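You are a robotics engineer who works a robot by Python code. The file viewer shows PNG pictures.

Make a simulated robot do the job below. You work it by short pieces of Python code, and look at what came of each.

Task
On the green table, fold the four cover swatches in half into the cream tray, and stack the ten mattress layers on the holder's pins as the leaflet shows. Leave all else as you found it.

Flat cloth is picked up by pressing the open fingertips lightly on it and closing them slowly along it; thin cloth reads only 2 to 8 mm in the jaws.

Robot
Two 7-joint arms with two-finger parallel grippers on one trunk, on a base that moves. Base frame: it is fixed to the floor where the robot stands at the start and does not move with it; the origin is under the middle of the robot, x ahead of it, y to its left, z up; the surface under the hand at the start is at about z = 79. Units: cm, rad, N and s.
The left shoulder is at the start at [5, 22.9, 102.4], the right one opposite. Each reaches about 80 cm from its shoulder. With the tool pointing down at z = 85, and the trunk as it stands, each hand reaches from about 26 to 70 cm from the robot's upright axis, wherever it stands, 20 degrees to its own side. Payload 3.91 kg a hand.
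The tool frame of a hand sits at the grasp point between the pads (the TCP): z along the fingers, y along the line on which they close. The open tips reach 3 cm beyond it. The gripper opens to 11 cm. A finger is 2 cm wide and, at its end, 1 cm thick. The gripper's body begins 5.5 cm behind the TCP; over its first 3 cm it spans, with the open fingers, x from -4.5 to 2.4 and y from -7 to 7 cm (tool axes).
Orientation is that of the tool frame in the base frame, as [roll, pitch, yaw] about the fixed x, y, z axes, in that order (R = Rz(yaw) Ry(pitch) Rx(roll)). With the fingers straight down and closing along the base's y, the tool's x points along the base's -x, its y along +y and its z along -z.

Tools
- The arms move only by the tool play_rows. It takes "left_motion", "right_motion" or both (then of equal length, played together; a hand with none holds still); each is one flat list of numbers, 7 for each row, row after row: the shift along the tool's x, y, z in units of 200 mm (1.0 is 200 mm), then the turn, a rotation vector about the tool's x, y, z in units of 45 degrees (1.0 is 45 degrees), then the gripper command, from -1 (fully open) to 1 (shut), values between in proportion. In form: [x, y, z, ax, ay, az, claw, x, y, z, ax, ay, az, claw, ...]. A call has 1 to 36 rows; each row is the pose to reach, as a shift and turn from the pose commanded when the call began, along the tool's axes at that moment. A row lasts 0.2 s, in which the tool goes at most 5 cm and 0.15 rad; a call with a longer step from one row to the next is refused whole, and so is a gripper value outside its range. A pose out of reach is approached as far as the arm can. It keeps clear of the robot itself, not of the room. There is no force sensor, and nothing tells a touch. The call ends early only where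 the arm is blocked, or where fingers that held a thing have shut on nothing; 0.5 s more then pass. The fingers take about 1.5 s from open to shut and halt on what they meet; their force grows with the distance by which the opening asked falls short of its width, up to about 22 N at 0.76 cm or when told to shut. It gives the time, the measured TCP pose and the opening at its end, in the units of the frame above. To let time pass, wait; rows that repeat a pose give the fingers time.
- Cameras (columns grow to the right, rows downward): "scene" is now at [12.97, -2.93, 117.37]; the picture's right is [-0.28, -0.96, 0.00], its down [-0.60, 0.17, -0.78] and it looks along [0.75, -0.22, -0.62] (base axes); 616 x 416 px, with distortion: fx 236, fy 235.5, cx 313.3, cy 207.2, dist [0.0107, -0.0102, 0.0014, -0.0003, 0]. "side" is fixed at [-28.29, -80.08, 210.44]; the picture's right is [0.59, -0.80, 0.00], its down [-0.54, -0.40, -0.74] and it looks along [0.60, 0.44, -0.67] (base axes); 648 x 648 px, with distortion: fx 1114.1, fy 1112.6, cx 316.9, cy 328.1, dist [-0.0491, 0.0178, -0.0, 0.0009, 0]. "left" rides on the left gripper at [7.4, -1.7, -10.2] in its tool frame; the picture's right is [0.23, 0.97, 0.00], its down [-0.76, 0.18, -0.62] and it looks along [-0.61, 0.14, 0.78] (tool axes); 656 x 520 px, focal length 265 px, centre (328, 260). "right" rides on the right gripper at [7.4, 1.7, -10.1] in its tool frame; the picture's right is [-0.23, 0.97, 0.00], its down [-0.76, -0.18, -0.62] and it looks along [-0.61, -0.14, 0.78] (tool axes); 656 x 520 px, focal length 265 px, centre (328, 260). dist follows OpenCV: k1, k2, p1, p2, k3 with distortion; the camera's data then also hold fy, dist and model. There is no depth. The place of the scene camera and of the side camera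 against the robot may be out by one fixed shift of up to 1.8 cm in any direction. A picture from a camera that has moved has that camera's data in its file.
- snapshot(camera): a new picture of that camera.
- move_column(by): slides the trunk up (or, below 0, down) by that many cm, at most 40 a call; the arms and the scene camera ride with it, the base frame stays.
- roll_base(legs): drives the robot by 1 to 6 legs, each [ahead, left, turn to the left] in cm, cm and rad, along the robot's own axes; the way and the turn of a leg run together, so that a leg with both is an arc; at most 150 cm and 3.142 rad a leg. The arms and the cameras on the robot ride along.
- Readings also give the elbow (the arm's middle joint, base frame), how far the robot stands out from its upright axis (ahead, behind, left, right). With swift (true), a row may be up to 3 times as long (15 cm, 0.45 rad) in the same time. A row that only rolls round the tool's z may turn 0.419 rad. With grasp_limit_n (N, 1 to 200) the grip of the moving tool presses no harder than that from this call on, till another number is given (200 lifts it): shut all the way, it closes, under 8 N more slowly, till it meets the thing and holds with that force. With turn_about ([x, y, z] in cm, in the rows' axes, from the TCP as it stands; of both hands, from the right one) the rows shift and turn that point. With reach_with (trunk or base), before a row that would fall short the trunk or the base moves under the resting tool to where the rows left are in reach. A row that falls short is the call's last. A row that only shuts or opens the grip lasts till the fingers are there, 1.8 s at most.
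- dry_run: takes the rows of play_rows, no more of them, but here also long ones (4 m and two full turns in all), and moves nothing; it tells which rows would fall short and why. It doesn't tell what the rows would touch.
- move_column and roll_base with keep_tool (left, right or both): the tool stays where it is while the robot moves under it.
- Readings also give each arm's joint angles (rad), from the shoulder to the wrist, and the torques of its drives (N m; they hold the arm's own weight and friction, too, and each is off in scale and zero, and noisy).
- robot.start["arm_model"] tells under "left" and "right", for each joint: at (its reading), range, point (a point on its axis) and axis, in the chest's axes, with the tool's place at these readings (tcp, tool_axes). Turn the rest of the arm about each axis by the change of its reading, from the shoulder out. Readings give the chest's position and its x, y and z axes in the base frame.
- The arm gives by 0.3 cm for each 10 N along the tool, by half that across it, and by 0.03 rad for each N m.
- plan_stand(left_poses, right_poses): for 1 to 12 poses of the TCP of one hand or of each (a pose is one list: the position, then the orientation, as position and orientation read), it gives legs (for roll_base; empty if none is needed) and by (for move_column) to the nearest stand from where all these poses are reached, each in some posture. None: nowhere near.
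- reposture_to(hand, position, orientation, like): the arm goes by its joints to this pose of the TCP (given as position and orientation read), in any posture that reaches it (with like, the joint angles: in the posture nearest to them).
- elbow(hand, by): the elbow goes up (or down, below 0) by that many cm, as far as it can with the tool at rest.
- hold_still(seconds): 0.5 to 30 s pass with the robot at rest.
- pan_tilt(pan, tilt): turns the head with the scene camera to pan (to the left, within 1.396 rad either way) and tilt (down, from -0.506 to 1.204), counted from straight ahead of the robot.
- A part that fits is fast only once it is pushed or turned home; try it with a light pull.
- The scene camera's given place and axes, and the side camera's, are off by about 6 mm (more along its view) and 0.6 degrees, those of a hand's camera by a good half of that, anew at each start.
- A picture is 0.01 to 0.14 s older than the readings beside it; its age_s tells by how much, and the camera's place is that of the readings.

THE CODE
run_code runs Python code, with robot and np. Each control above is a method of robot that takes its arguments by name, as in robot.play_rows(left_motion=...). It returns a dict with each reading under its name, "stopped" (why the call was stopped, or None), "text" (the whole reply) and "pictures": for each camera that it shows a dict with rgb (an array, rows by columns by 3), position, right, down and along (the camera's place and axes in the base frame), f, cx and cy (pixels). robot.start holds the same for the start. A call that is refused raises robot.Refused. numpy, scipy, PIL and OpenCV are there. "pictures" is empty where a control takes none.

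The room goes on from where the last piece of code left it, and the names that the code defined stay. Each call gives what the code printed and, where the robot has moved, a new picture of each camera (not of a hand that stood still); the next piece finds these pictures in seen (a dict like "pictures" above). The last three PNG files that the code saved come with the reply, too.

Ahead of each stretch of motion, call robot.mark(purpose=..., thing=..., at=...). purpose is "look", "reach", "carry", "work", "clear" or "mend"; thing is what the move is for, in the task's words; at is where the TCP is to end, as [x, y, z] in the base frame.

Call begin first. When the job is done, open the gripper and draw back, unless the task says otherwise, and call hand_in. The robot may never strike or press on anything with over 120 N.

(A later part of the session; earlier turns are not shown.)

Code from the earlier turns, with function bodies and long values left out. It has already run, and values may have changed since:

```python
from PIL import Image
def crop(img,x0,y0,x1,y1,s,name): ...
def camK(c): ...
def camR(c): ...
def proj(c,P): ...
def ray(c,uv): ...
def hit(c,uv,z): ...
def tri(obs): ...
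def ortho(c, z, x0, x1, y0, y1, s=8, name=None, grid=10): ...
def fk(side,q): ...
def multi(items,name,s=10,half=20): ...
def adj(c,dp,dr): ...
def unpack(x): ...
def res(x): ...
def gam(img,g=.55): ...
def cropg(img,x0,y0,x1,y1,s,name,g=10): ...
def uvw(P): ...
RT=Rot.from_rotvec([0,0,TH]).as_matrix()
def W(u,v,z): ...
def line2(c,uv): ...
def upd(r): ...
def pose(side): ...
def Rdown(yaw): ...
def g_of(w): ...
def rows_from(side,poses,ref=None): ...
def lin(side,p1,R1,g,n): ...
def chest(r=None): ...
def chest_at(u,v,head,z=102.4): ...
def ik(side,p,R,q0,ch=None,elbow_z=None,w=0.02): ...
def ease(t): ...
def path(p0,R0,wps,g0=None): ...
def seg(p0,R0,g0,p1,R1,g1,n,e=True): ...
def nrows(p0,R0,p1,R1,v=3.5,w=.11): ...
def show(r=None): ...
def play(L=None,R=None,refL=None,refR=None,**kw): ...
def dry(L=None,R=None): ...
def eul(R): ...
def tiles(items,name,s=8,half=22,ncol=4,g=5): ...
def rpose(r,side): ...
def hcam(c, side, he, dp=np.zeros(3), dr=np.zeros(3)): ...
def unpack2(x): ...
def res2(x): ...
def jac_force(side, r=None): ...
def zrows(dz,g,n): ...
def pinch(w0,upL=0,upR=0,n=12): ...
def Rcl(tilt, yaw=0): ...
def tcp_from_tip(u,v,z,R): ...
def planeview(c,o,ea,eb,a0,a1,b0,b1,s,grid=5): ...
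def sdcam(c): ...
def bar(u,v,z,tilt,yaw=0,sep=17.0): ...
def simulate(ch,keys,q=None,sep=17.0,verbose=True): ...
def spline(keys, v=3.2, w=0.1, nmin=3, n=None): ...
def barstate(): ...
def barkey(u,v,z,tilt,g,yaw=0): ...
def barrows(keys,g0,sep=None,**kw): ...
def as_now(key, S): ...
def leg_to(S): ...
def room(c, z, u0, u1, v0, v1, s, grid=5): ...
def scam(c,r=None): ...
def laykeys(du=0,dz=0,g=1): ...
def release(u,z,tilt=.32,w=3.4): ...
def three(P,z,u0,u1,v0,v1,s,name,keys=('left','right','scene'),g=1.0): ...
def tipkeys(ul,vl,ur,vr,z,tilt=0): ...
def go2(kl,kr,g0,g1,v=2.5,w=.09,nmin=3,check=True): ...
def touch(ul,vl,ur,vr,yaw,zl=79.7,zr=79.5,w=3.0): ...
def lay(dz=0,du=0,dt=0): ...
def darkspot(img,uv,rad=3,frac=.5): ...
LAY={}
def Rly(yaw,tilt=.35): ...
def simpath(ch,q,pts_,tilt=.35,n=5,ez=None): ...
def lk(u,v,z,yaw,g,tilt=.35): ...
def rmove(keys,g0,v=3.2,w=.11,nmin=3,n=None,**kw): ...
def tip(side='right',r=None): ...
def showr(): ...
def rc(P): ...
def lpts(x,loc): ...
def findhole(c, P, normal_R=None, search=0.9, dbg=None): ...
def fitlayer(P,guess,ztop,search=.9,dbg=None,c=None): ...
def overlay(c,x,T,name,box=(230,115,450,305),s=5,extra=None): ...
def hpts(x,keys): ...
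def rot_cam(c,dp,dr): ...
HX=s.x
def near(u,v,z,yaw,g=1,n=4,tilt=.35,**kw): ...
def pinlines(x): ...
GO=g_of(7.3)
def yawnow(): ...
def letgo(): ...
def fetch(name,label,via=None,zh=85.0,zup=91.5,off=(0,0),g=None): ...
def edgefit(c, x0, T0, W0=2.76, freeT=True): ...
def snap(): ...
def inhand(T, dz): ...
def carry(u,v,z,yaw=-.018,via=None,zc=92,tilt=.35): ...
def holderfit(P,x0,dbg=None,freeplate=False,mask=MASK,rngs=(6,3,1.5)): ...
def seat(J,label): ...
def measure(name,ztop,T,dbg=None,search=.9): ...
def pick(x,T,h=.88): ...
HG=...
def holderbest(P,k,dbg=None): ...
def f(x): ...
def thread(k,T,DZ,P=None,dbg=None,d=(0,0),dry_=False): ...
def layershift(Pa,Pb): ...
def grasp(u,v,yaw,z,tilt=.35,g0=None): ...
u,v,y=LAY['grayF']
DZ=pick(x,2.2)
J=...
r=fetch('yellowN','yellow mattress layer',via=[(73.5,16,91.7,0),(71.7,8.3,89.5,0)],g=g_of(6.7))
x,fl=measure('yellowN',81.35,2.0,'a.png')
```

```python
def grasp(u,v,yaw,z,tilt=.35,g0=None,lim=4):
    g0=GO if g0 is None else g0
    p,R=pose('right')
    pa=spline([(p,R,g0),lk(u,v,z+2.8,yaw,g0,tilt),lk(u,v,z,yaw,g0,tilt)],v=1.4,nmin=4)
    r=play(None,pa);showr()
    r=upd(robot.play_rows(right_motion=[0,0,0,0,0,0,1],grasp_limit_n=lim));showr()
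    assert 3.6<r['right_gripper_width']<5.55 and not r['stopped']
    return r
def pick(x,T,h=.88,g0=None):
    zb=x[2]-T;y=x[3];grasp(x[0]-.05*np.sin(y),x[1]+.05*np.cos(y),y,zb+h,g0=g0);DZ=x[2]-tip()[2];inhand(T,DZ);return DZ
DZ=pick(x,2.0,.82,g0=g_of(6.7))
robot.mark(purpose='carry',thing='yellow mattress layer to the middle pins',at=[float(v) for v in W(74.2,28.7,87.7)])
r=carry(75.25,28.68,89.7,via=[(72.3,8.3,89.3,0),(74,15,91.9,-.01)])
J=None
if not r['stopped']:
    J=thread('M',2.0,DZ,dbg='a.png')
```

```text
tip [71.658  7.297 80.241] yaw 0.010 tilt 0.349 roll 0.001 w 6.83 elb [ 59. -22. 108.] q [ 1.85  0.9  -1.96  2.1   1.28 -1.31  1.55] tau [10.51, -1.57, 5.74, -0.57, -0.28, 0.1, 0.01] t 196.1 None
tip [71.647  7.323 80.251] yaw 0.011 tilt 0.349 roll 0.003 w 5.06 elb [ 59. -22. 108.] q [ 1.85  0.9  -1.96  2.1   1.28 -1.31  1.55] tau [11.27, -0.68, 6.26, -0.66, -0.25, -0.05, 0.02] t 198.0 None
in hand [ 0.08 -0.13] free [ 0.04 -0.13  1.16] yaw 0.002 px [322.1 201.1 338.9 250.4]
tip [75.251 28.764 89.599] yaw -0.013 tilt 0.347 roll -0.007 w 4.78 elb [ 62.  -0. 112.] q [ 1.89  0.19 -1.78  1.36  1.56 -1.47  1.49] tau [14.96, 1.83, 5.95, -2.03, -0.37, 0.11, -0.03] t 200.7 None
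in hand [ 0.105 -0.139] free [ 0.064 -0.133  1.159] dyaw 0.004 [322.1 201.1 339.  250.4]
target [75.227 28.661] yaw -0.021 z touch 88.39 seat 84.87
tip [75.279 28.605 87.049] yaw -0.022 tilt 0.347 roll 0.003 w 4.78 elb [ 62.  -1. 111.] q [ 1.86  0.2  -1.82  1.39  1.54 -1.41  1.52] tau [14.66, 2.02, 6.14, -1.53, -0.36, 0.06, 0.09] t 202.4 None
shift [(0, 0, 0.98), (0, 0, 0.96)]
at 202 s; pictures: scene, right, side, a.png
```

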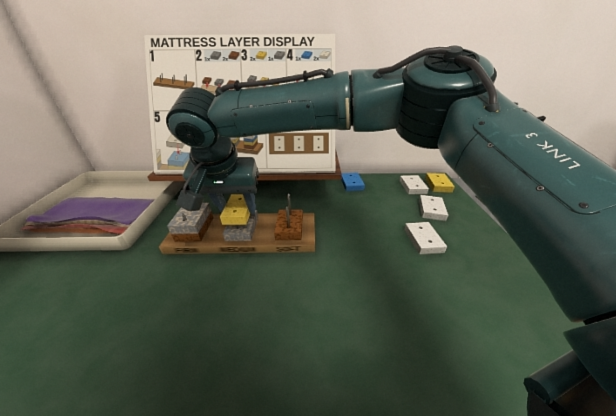

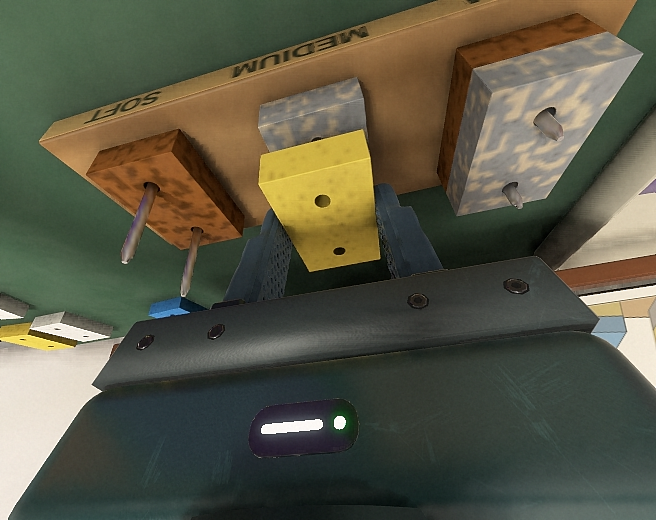

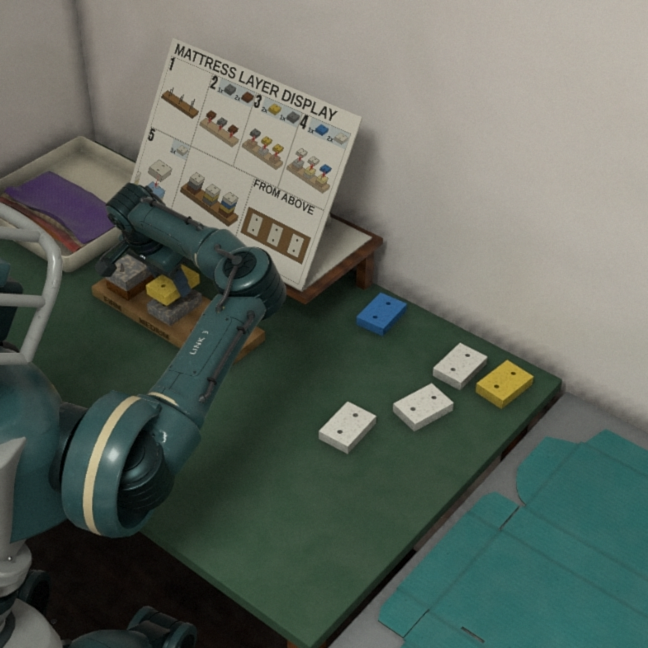

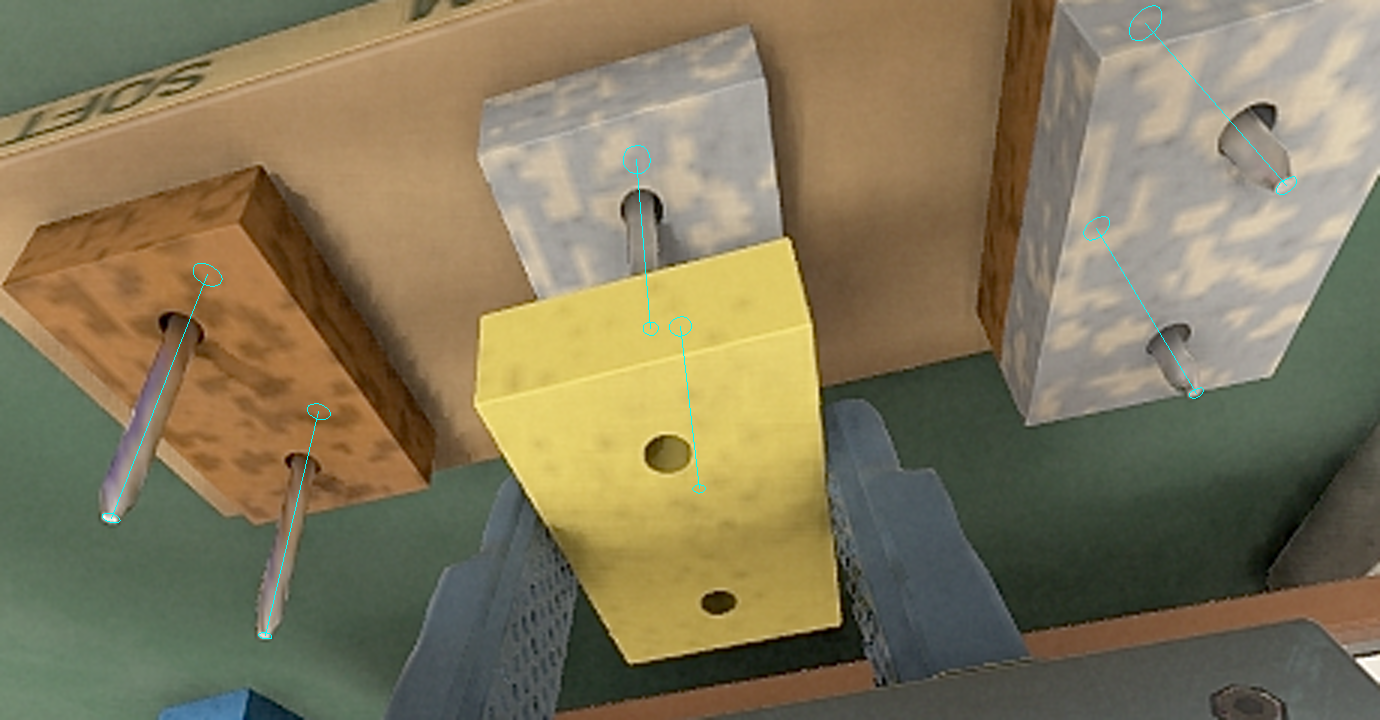

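```python
seat(J,'yellow mattress layer')
LAY['yellowF']=[95.95,-26.15,-.118]
r=fetch('yellowF','yellow mattress layer',via=[(75.5,11,91.7,0),(86,-12,89,-.07)],g=g_of(6.8))
x,fl=measure('yellowF',81.35,2.0,'a.png')
```

```text
tip [75.212 28.647 84.828] yaw -0.021 tilt 0.356 roll 0.001 w 4.75 elb [ 63.  -1. 110.] q [ 1.83  0.2  -1.84  1.4   1.5  -1.38  1.56] tau [15.86, 1.1, 6.58, -2.14, -0.2, -0.11, -0.03] t 203.6 None
tip [ 95.809 -26.187  85.078] yaw -0.120 tilt 0.346 roll 0.001 w 6.93 elb [ 58. -24. 105.] q [ 1.74  0.98 -1.82  0.68  1.66 -1.24  0.14] tau [12.67, -2.19, 4.44, -0.73, -0.05, 0.27, 0.07] t 209.1 None
yellowF holes [ 95.723 -26.024  81.382] -0.124 edges [ 95.687 -26.021  81.431  -0.122   1.996] 0.16 bottom 79.44
at 209 s; pictures: scene, right, side, seated.png, a.png
```

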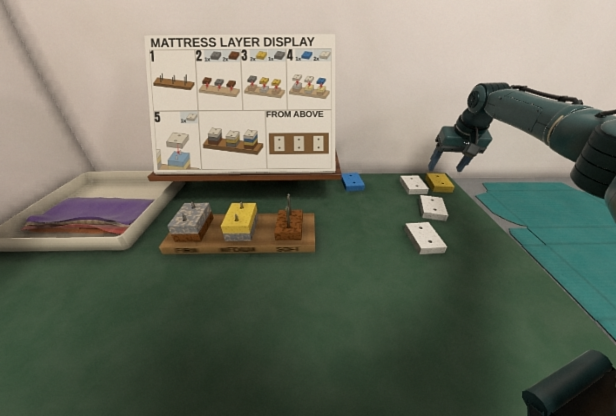

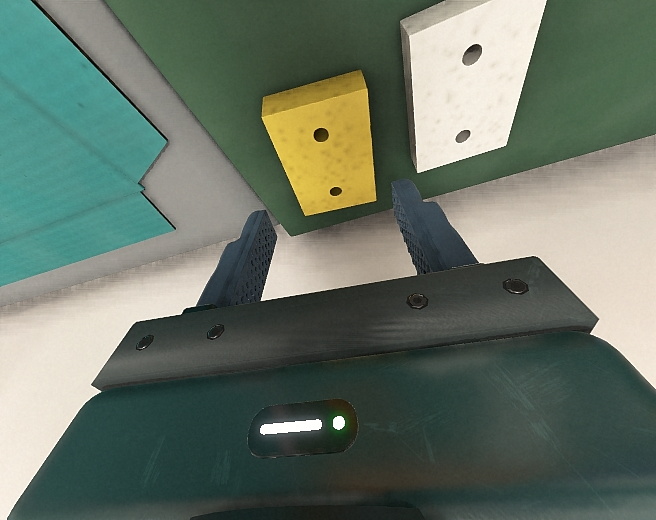

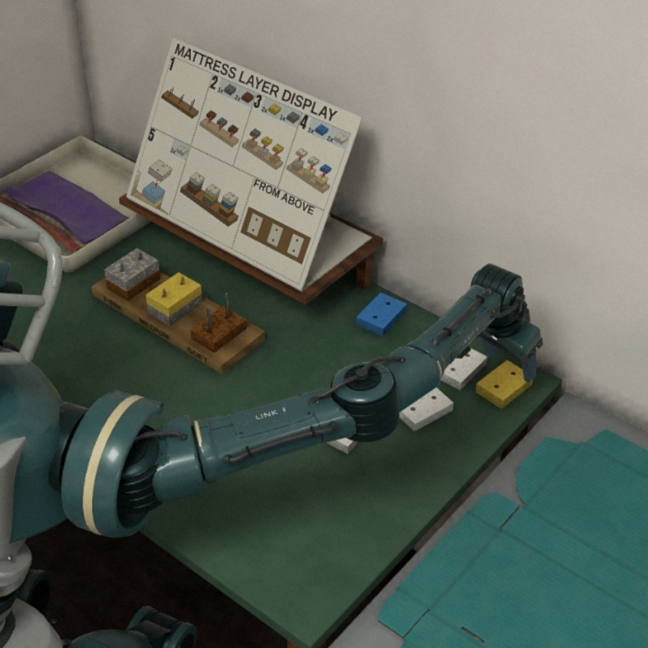

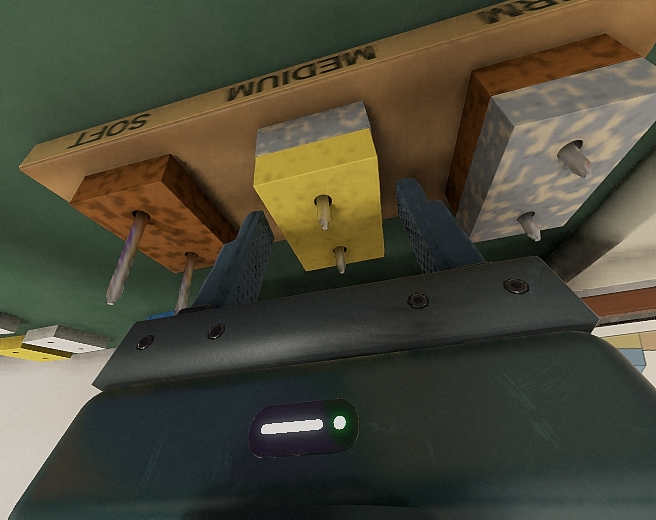

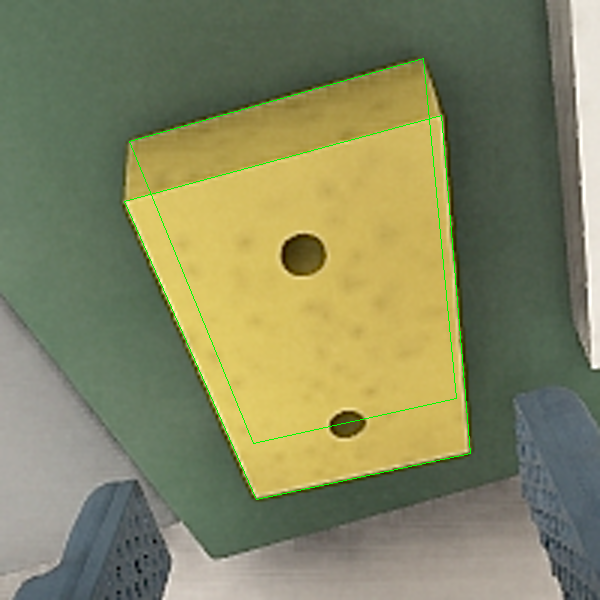

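```python
DZ=pick(x,2.0,.82,g0=g_of(6.8))
robot.mark(purpose='carry',thing='yellow mattress layer to the right pins',at=[float(v) for v in W(73.9,18.2,87.6)])
r=carry(74.9,18.2,91.3,via=[(86,-14,87.5,-.08),(75.8,7,91.6,-.02)])
J=None
if not r['stopped']:
    J=thread('R',2.0,DZ,dbg='a.png')
```

```text
tip [ 95.752 -25.947  80.281] yaw -0.121 tilt 0.349 roll -0.008 w 6.93 elb [ 58. -24. 104.] q [ 1.67  0.99 -1.88  0.72  1.71 -1.12  0.17] tau [13.66, -0.32, 4.3, -1.25, -0.08, 0.3, 0.06] t 210.2 None
tip [ 95.758 -25.938  80.313] yaw -0.121 tilt 0.351 roll -0.008 w 5.22 elb [ 58. -24. 104.] q [ 1.67  0.99 -1.88  0.72  1.71 -1.12  0.17] tau [12.52, -0.37, 3.92, -1.13, 0.08, 0.14, 0.01] t 211.9 None
in hand [ 0.03 -0.15] free [-0.01 -0.14  1.15] yaw 0.003 px [321.6 200.4 338.5 249.8]
tip [74.922 18.149 91.404] yaw -0.022 tilt 0.352 roll 0.003 w 4.8 elb [ 62. -11. 113.] q [ 1.97  0.53 -1.79  1.7   1.56 -1.48  1.5 ] tau [13.0, -0.04, 6.97, -1.67, -0.32, 0.1, 0.03] t 216.0 None
in hand [-0.009 -0.155] free [ 0.02  -0.159  1.095] dyaw 0.002 [321.7 199.9 338.6 249.1]
target [74.991 18.214] yaw -0.019 z touch 90.04 seat 84.77
tip [74.961 18.203 88.751] yaw -0.016 tilt 0.349 roll 0.001 w 4.74 elb [ 62. -11. 112.] q [ 1.94  0.53 -1.83  1.72  1.52 -1.43  1.52] tau [13.56, -0.34, 6.33, -1.57, -0.25, 0.12, 0.03] t 217.9 None
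shift [(0, -1, 0.99), (0, 1, 0.96)]
at 218 s; pictures: scene, right, side, a.png
```

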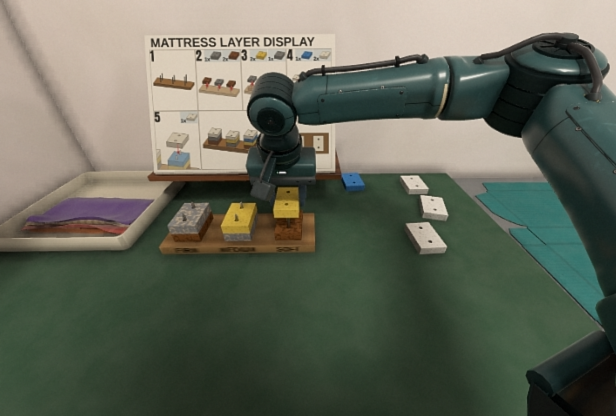

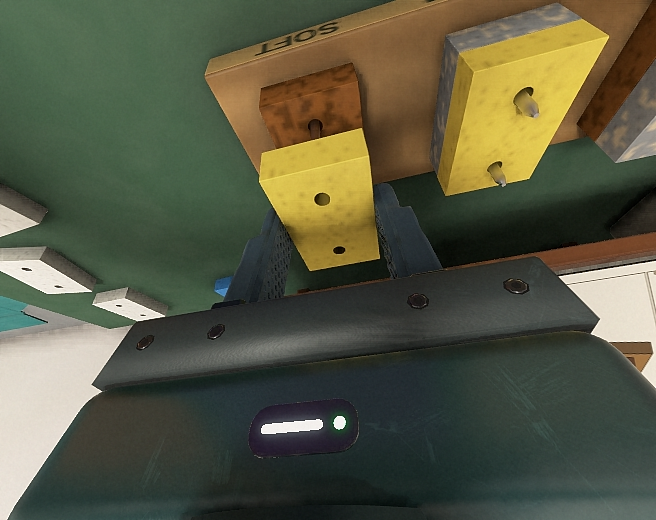

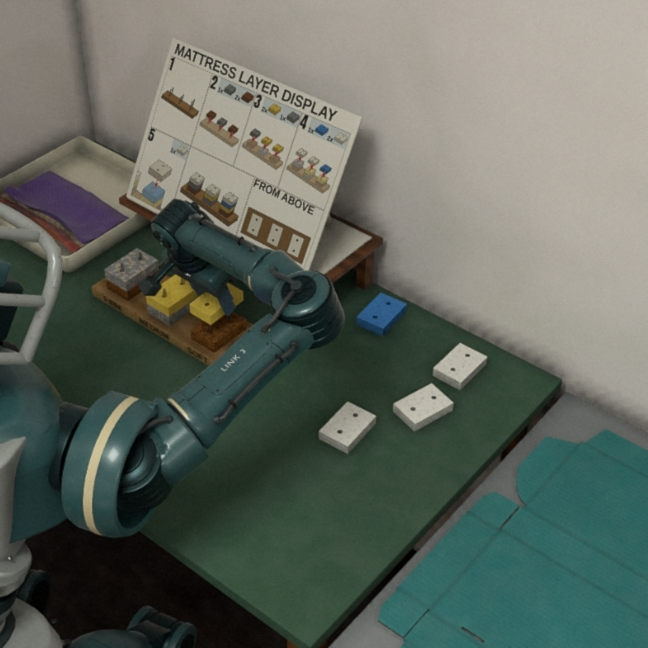

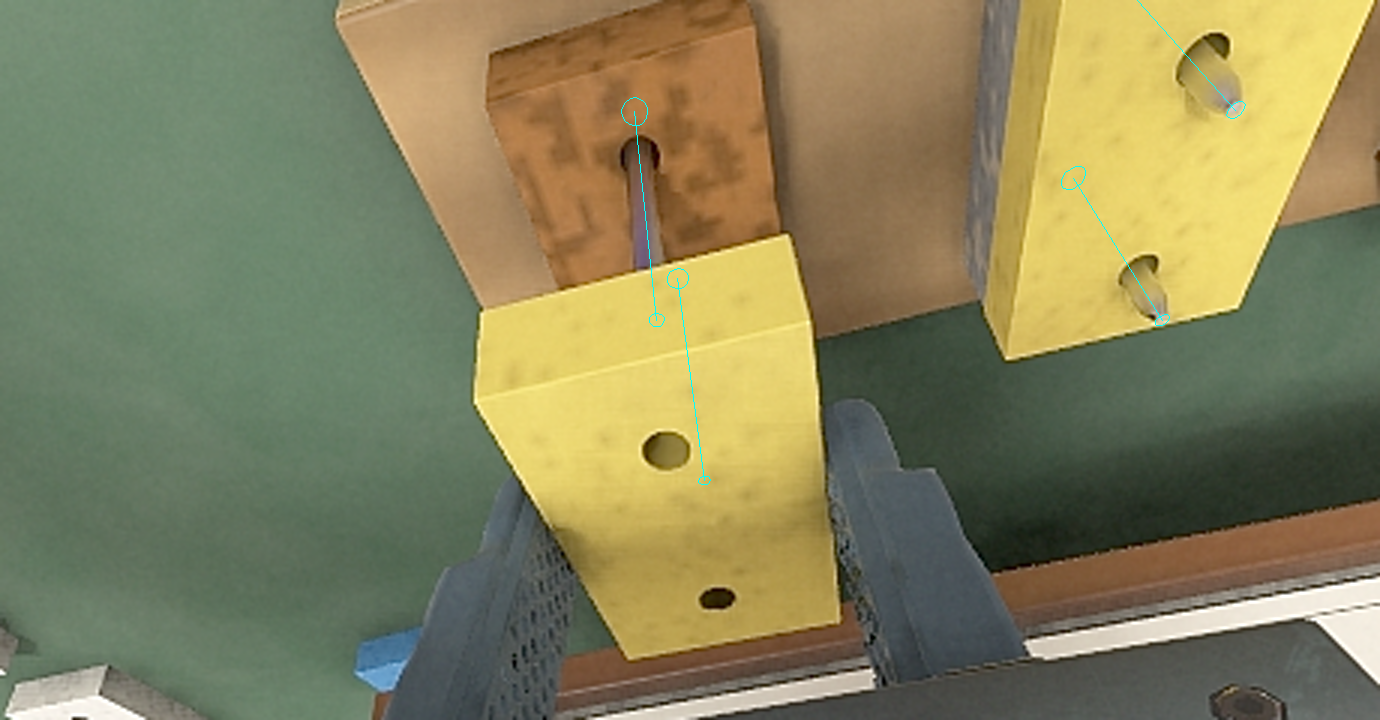

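```python
seat(J,'yellow mattress layer')
LAY['whiteN']=[72.0,-11.5,.062]
r=fetch('whiteN','white mattress layer',via=[(74,10,91.5,0)],zup=93.3)
x,fl=measure('whiteN',81.1,1.8,'a.png')
assert abs(x[4]-1.8)<.12
DZ=pick(x,1.8,.78)
robot.mark(purpose='carry',thing='white mattress layer to the left pins',at=[float(v) for v in W(74.5,39.2,89.9)])
r=carry(75.58,39.2,89.9,via=[(74.3,8,91.5,.01),(75.1,19,92.1,-.015)])
J=None
if not r['stopped']:
    J=thread('L',1.8,DZ,dbg='b.png')
```

```text
tip [74.988 18.165 84.793] yaw -0.016 tilt 0.351 roll -0.001 w 4.7 elb [ 63. -11. 110.] q [ 1.87  0.53 -1.86  1.74  1.45 -1.38  1.56] tau [13.22, -1.49, 6.75, -1.2, -0.17, 0.5, 0.09] t 219.3 None
tip [ 71.942 -11.489  84.933] yaw 0.062 tilt 0.351 roll -0.000 w 7.3 elb [ 45. -35. 103.] q [ 1.96  1.56 -1.86  2.17  1.36 -1.43  0.88] tau [5.93, -4.04, 6.09, -0.4, -0.24, 0.13, 0.11] t 223.0 None
whiteN holes [ 72.022 -11.232  81.059] 0.056 edges [ 71.985 -11.224  81.101   0.058   1.77 ] 0.08 bottom 79.33
tip [ 71.937 -11.236  80.158] yaw 0.054 tilt 0.346 roll -0.003 w 7.3 elb [ 45. -35. 103.] q [ 1.85  1.55 -1.92  2.17  1.26 -1.3   0.93] tau [6.02, -2.02, 6.6, 0.14, -0.2, 0.18, 0.02] t 224.2 None
tip [ 71.927 -11.236  80.178] yaw 0.054 tilt 0.346 roll -0.003 w 5.33 elb [ 45. -35. 103.] q [ 1.85  1.55 -1.92  2.17  1.26 -1.3   0.93] tau [6.31, -2.56, 6.3, 0.19, -0.07, 0.13, 0.03] t 225.8 None
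in hand [ 0.17 -0.1 ] free [ 0.15 -0.1   0.94] yaw 0.006 px [322.1 199.1 338.9 248.3]
tip [75.627 39.222 90.024] yaw -0.017 tilt 0.352 roll 0.006 w 4.74 elb [ 58.  11. 110.] q [ 1.82 -0.2  -1.76  0.79  1.57 -1.48  1.32] tau [16.08, 3.06, 4.1, -1.65, -0.33, 0.18, 0.11] t 230.1 None
in hand [ 0.037 -0.149] free [ 0.099 -0.158  0.873] dyaw 0.002 [322.2 197.8 338.7 247.1]
target [75.623 39.214] yaw -0.019 z touch 88.70 seat 87.20
tip [75.626 39.205 87.444] yaw -0.018 tilt 0.352 roll -0.003 w 4.66 elb [ 58.  11. 109.] q [ 1.79 -0.2  -1.8   0.81  1.57 -1.44  1.35] tau [15.68, 1.73, 4.31, -2.04, -0.22, 0.1, -0.02] t 231.9 None
shift [(0, -1, 0.97), (0, 1, 0.9)]
at 232 s; pictures: scene, right, side, seated.png, a.png, b.png
```

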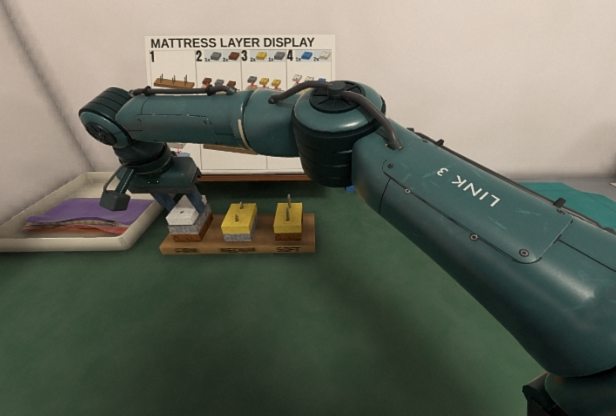

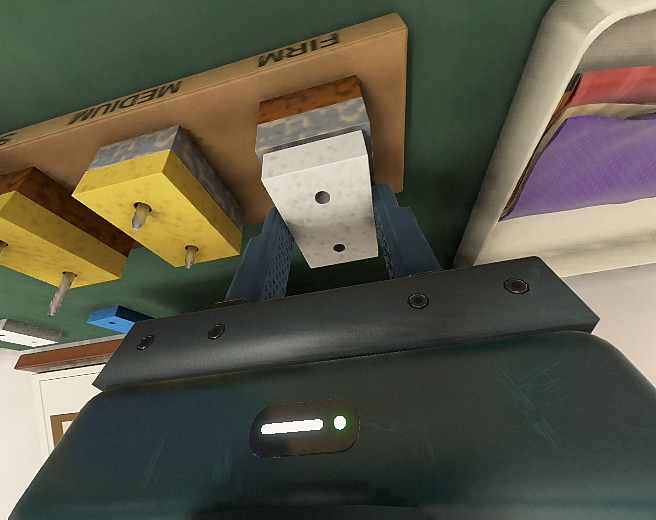

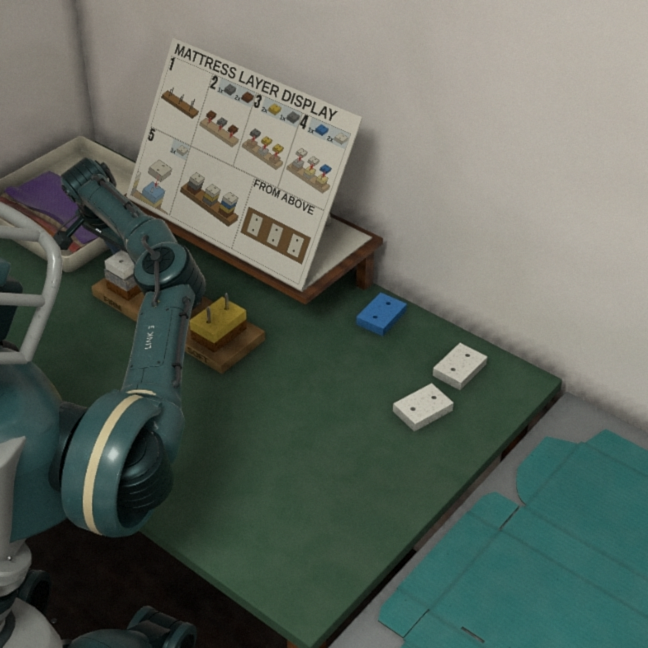

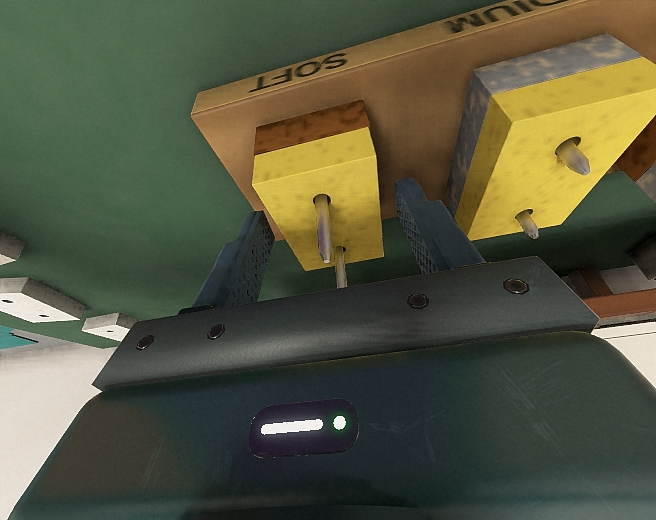

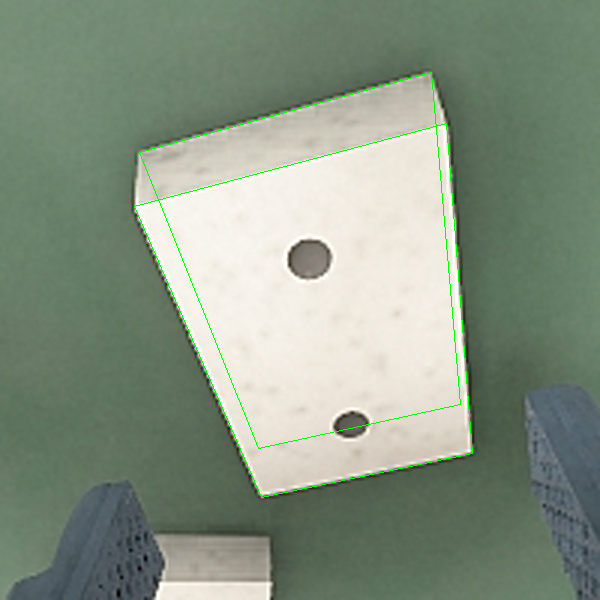

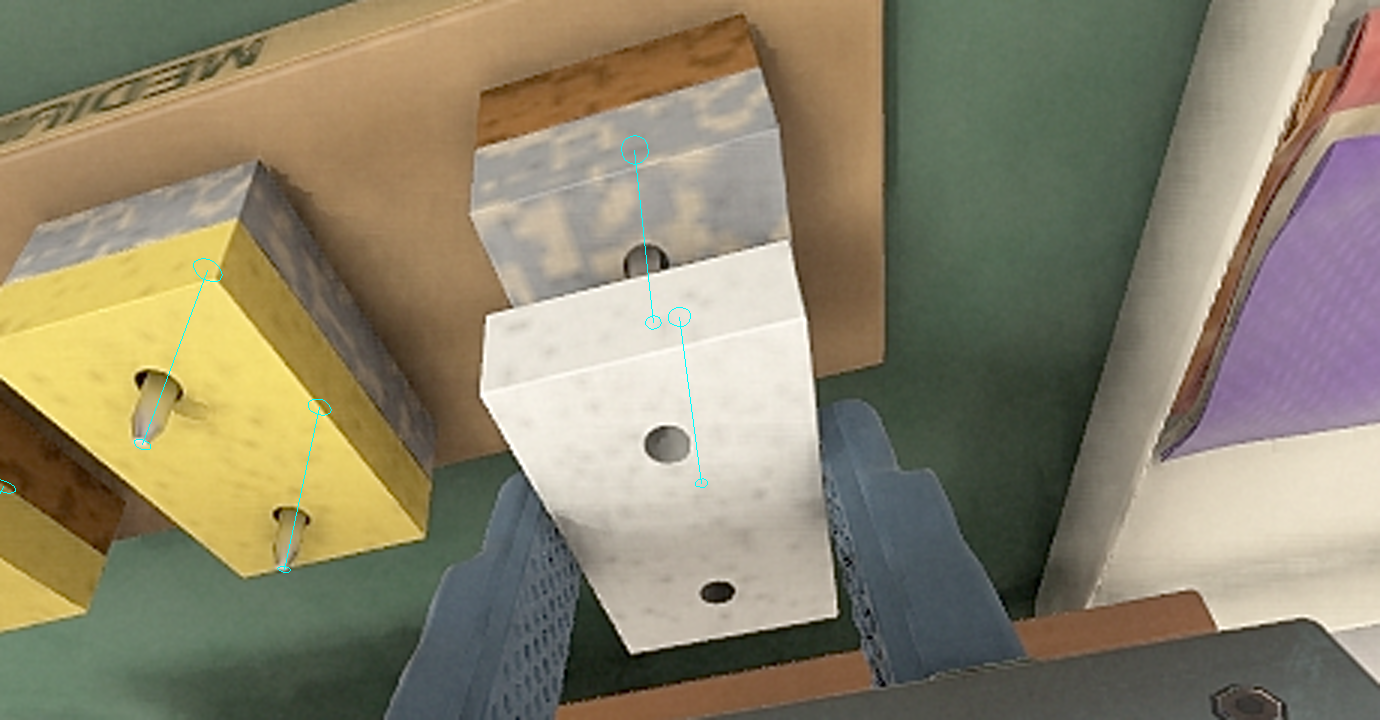

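```python
seat(J,'white mattress layer')
LAY['whiteM']=[83.1,-18.3,-.27]
r=fetch('whiteM','white mattress layer',via=[(75.3,10,91.7,-.05)])
x,fl=measure('whiteM',81.05,1.8,'a.png')
assert abs(x[4]-1.8)<.12
DZ=pick(x,1.8,.78)
robot.mark(purpose='carry',thing='white mattress layer to the middle pins',at=[float(v) for v in W(74.2,28.7,89.7)])
r=carry(75.27,28.68,89.7,via=[(75.3,8,91.5,-.06),(75.1,17,92.1,-.02)])
J=None
if not r['stopped']:
    J=thread('M',1.8,DZ,dbg='b.png')
```

```text
tip [75.644 39.174 87.169] yaw -0.020 tilt 0.347 roll -0.003 w 4.54 elb [ 58.  11. 109.] q [ 1.78 -0.21 -1.8   0.8   1.57 -1.44  1.34] tau [15.3, 1.25, 4.77, -1.49, -0.2, 0.78, 0.09] t 232.9 None
tip [ 83.067 -18.3    84.971] yaw -0.269 tilt 0.349 roll -0.003 w 7.33 elb [ 50. -32. 105.] q [ 1.95  1.35 -1.92  1.66  1.38 -1.36  0.91] tau [9.54, -4.7, 6.91, -0.36, -0.28, 0.17, 0.03] t 238.3 None
whiteM holes [ 83.08  -18.301  80.996] -0.274 edges [ 83.047 -18.288  81.035  -0.273   1.792] 0.17 bottom 79.24
tip [ 83.073 -18.201  80.029] yaw -0.276 tilt 0.347 roll 0.005 w 7.33 elb [ 50. -32. 105.] q [ 1.89  1.35 -2.01  1.66  1.35 -1.22  0.96] tau [8.67, -3.02, 7.08, -0.33, -0.29, 0.18, 0.05] t 239.5 None
tip [ 83.052 -18.192  80.029] yaw -0.276 tilt 0.347 roll 0.005 w 4.96 elb [ 50. -32. 105.] q [ 1.89  1.35 -2.01  1.66  1.35 -1.22  0.96] tau [9.13, -3.75, 6.92, -0.42, -0.23, 0.16, 0.01] t 242.1 None
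in hand [ 0.06 -0.21] free [ 0.08 -0.22  0.99] yaw 0.003 px [322.1 200.1 338.8 249.1]
tip [75.179 28.699 89.518] yaw -0.019 tilt 0.356 roll -0.005 w 4.72 elb [ 62.  -1. 112.] q [ 1.9   0.19 -1.81  1.37  1.57 -1.45  1.5 ] tau [15.12, 1.87, 5.84, -1.86, -0.37, 0.16, 0.09] t 246.2 None
in hand [ 0.125 -0.124] free [-0.018 -0.102  1.12 ] dyaw 0.002 [322.3 199.9 339.  249.2]
target [75.206 28.646] yaw -0.019 z touch 88.31 seat 86.79
tip [75.219 28.608 87.029] yaw -0.017 tilt 0.347 roll 0.003 w 4.7 elb [ 62.  -1. 111.] q [ 1.86  0.2  -1.82  1.39  1.54 -1.41  1.52] tau [15.14, 2.08, 6.0, -1.51, -0.27, 0.05, 0.07] t 247.8 None
shift [(0, 0, 0.99), (0, 1, 0.99)]
at 248 s; pictures: scene, right, side, seated.png, a.png, b.png
```

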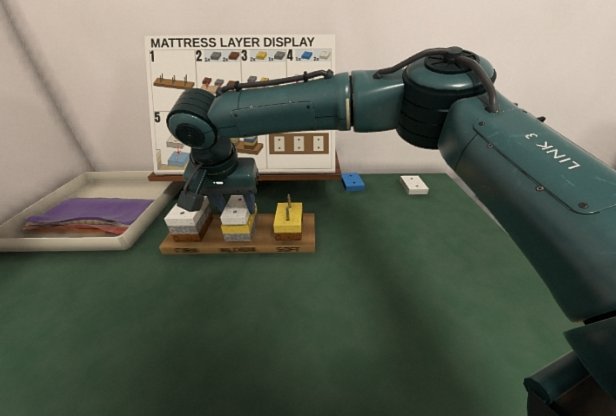

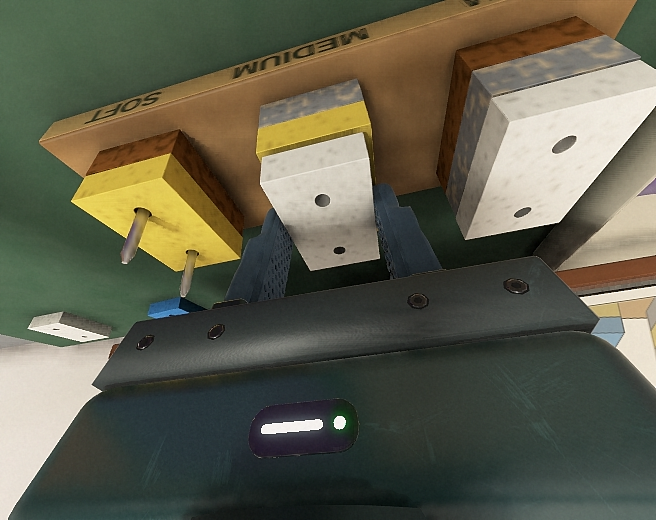

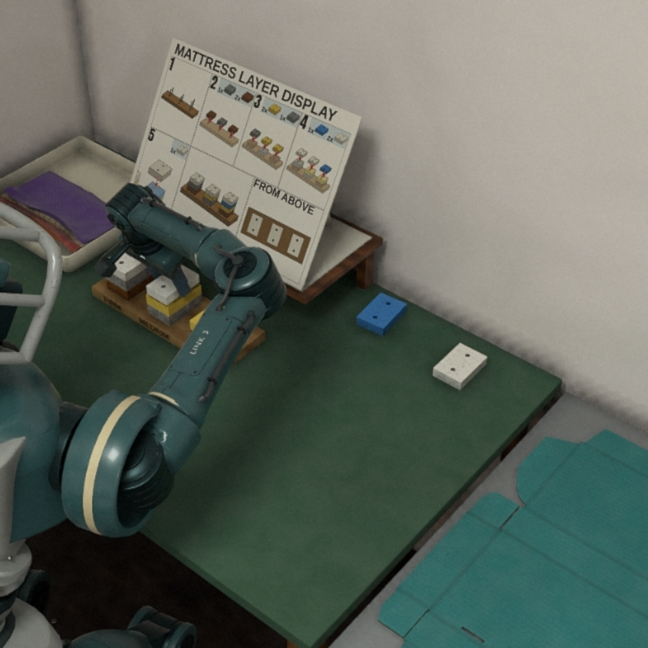

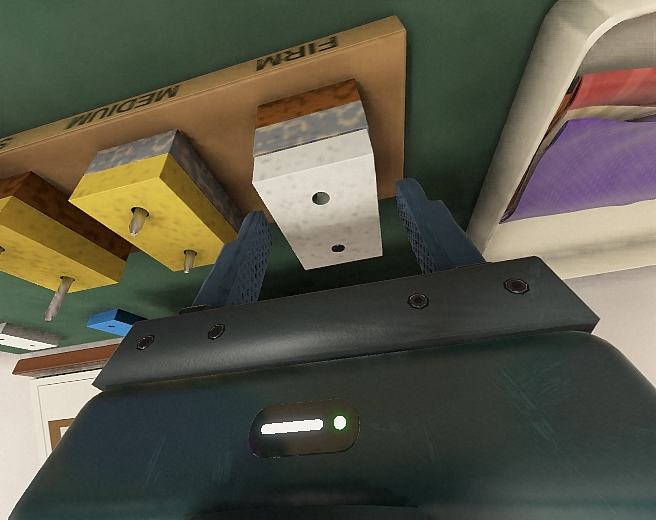

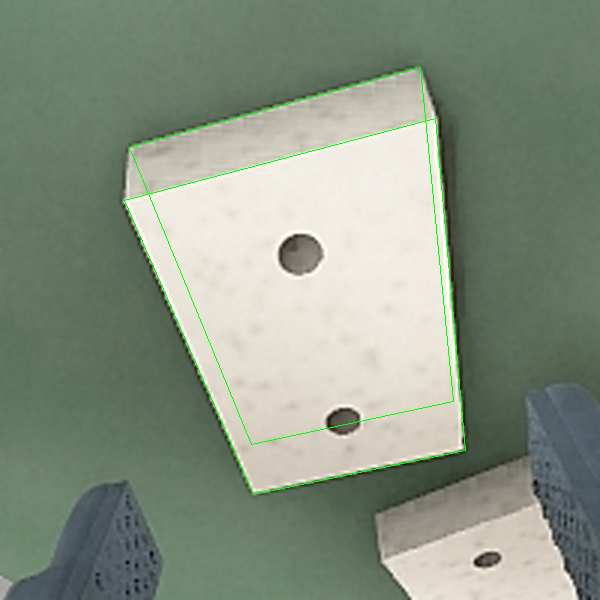

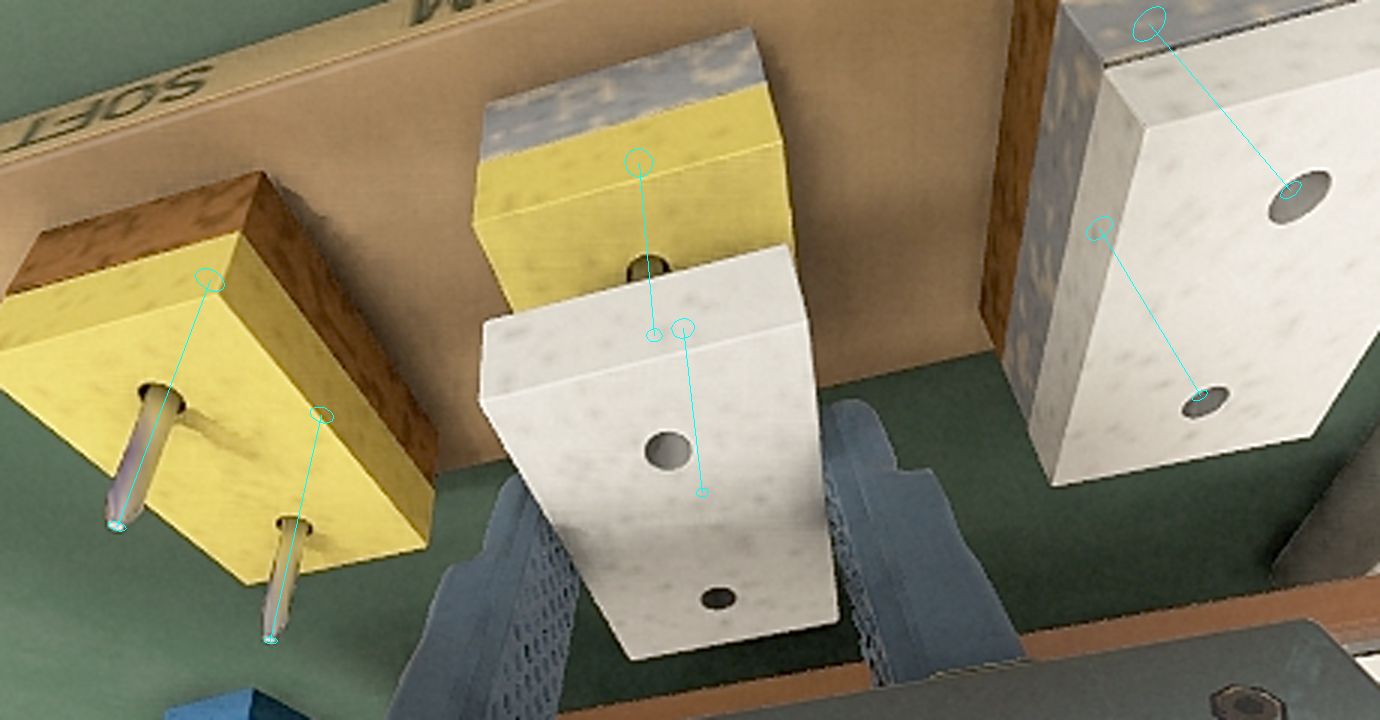

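```python
P30=snap();c=rc(P30)
crop(gam(P30['right']['rgb'],.8),430,10,656,250,5,'a.png')
t=tip();hx=np.r_[HG['M'],HX[4:8]];cL=uvw(hpts(hx,['Lnb','Lfb']).mean(0));print(cL)
fl=fitlayer(P30,(cL[0],cL[1],-.016),cL[2]+6.2,search=.5);print(fl)
Image.fromarray(planeview(dict(c,rgb=gam(c['rgb'],.8)),W(cL[0]-4,0,0),-RT[:,1],[0,0,1],-43,-35,81,89,110,grid=1)).save('b.png')
```

```text
[75.501 39.031 81.798]
{'u': np.float64(75.46752562290186), 'v': np.float64(39.000512450269866), 'yaw': np.float64(-0.016430280773657747), 'sp': np.float64(4.370028468067246), 'free': array([75.546, 39.061, 87.935]), 'px': array([[563.534, 144.447],
       [522.083, 211.973]]), 'r': [np.float64(0.4193704359094972), np.float64(0.4136895771851295)], 'sc': [0.7052615284919739, 0.9457114934921265]}
at 248 s; pictures: a.png, b.png
```

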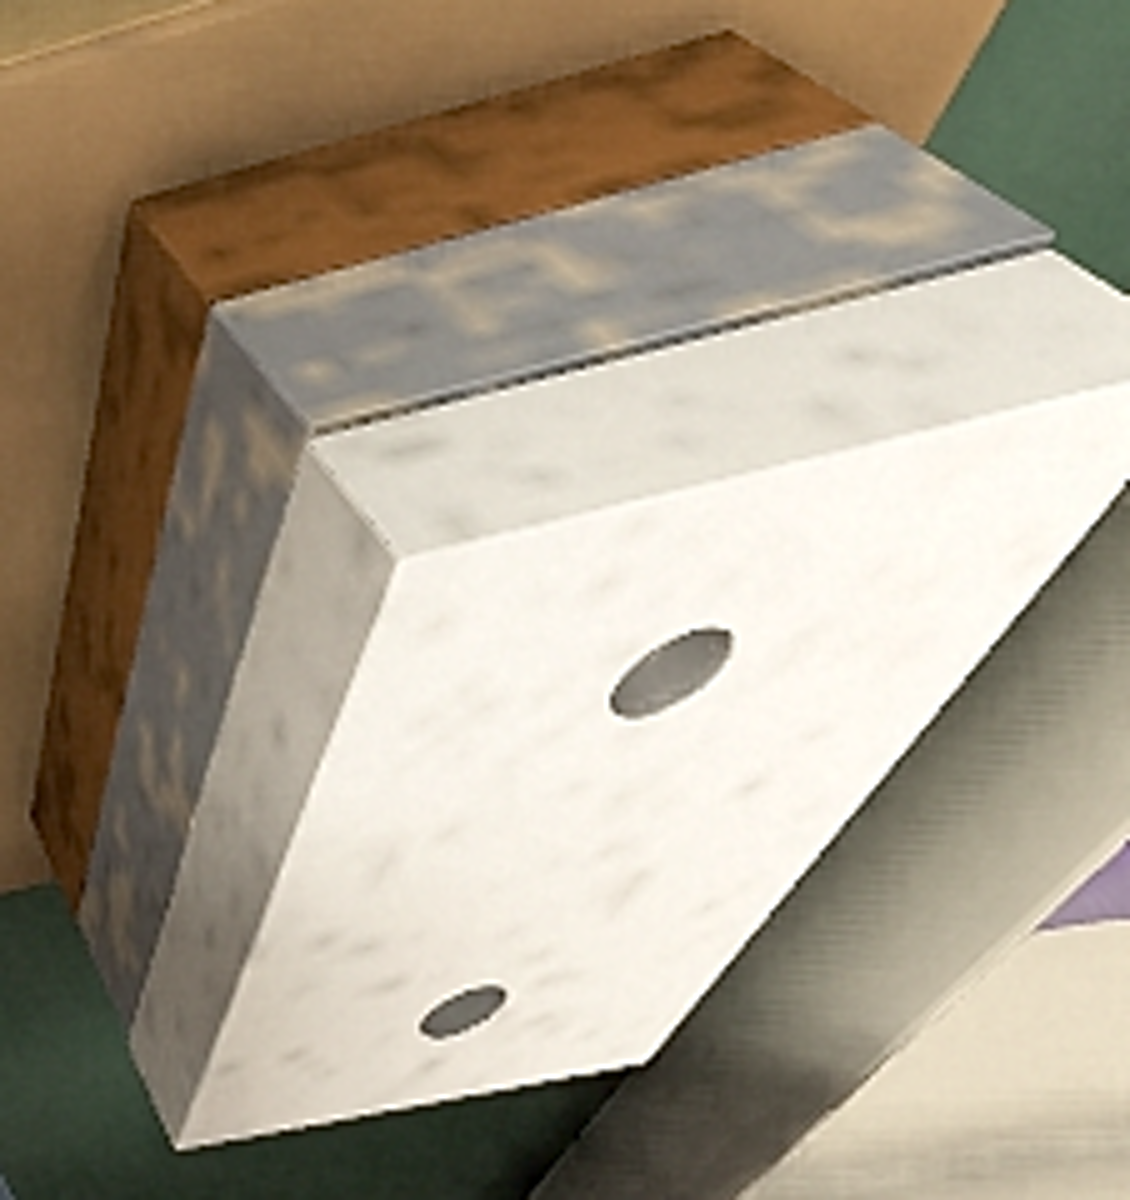

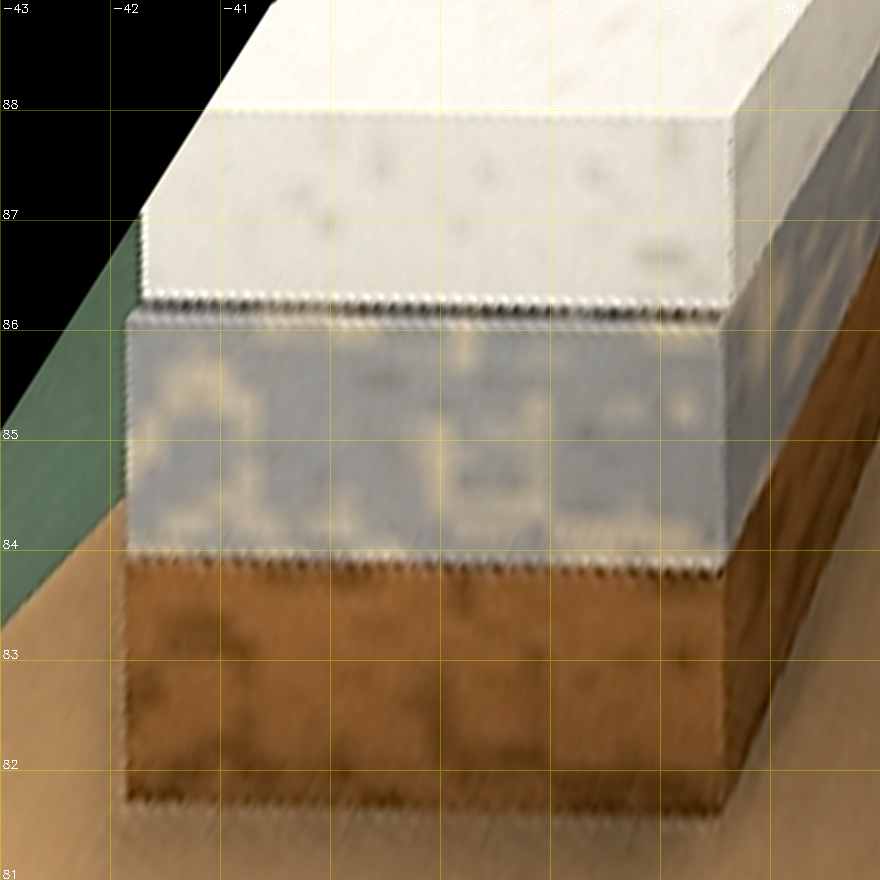

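```python
seat(J,'white mattress layer')
LAY['blue']=[97.55,0.3,.077]
r=fetch('blue','blue mattress layer',via=[(75.5,10,91.7,0),(80,-2.5,89.5,.04),(90,-4,86.8,.07)],off=(0,-3.0),g=g_of(10.8),zh=84.5)
x,fl=measure('blue',81.0,1.6,'a.png')
P31=snap();c=rc(P31)
```

```text
tip [75.238 28.619 86.849] yaw -0.017 tilt 0.347 roll 0.003 w 4.72 elb [ 62.  -1. 111.] q [ 1.86  0.2  -1.82  1.39  1.53 -1.41  1.52] tau [14.6, 1.54, 5.89, -1.51, -0.31, 0.06, 0.07] t 248.4 None
tip [97.452 -2.805 84.643] yaw 0.072 tilt 0.351 roll -0.001 w 10.78 elb [ 62. -15. 106.] q [ 1.73  0.68 -1.84  0.86  1.63 -1.21  0.43] tau [16.89, -0.47, 4.76, -1.3, -0.14, 0.45, 0.08] t 253.1 None
blue holes [97.571  0.122 81.218] 0.079 edges [97.551  0.11  81.243  0.081  1.75 ] 0.17 bottom 79.49
at 253 s; pictures: scene, right, side, seated.png, a.png
```

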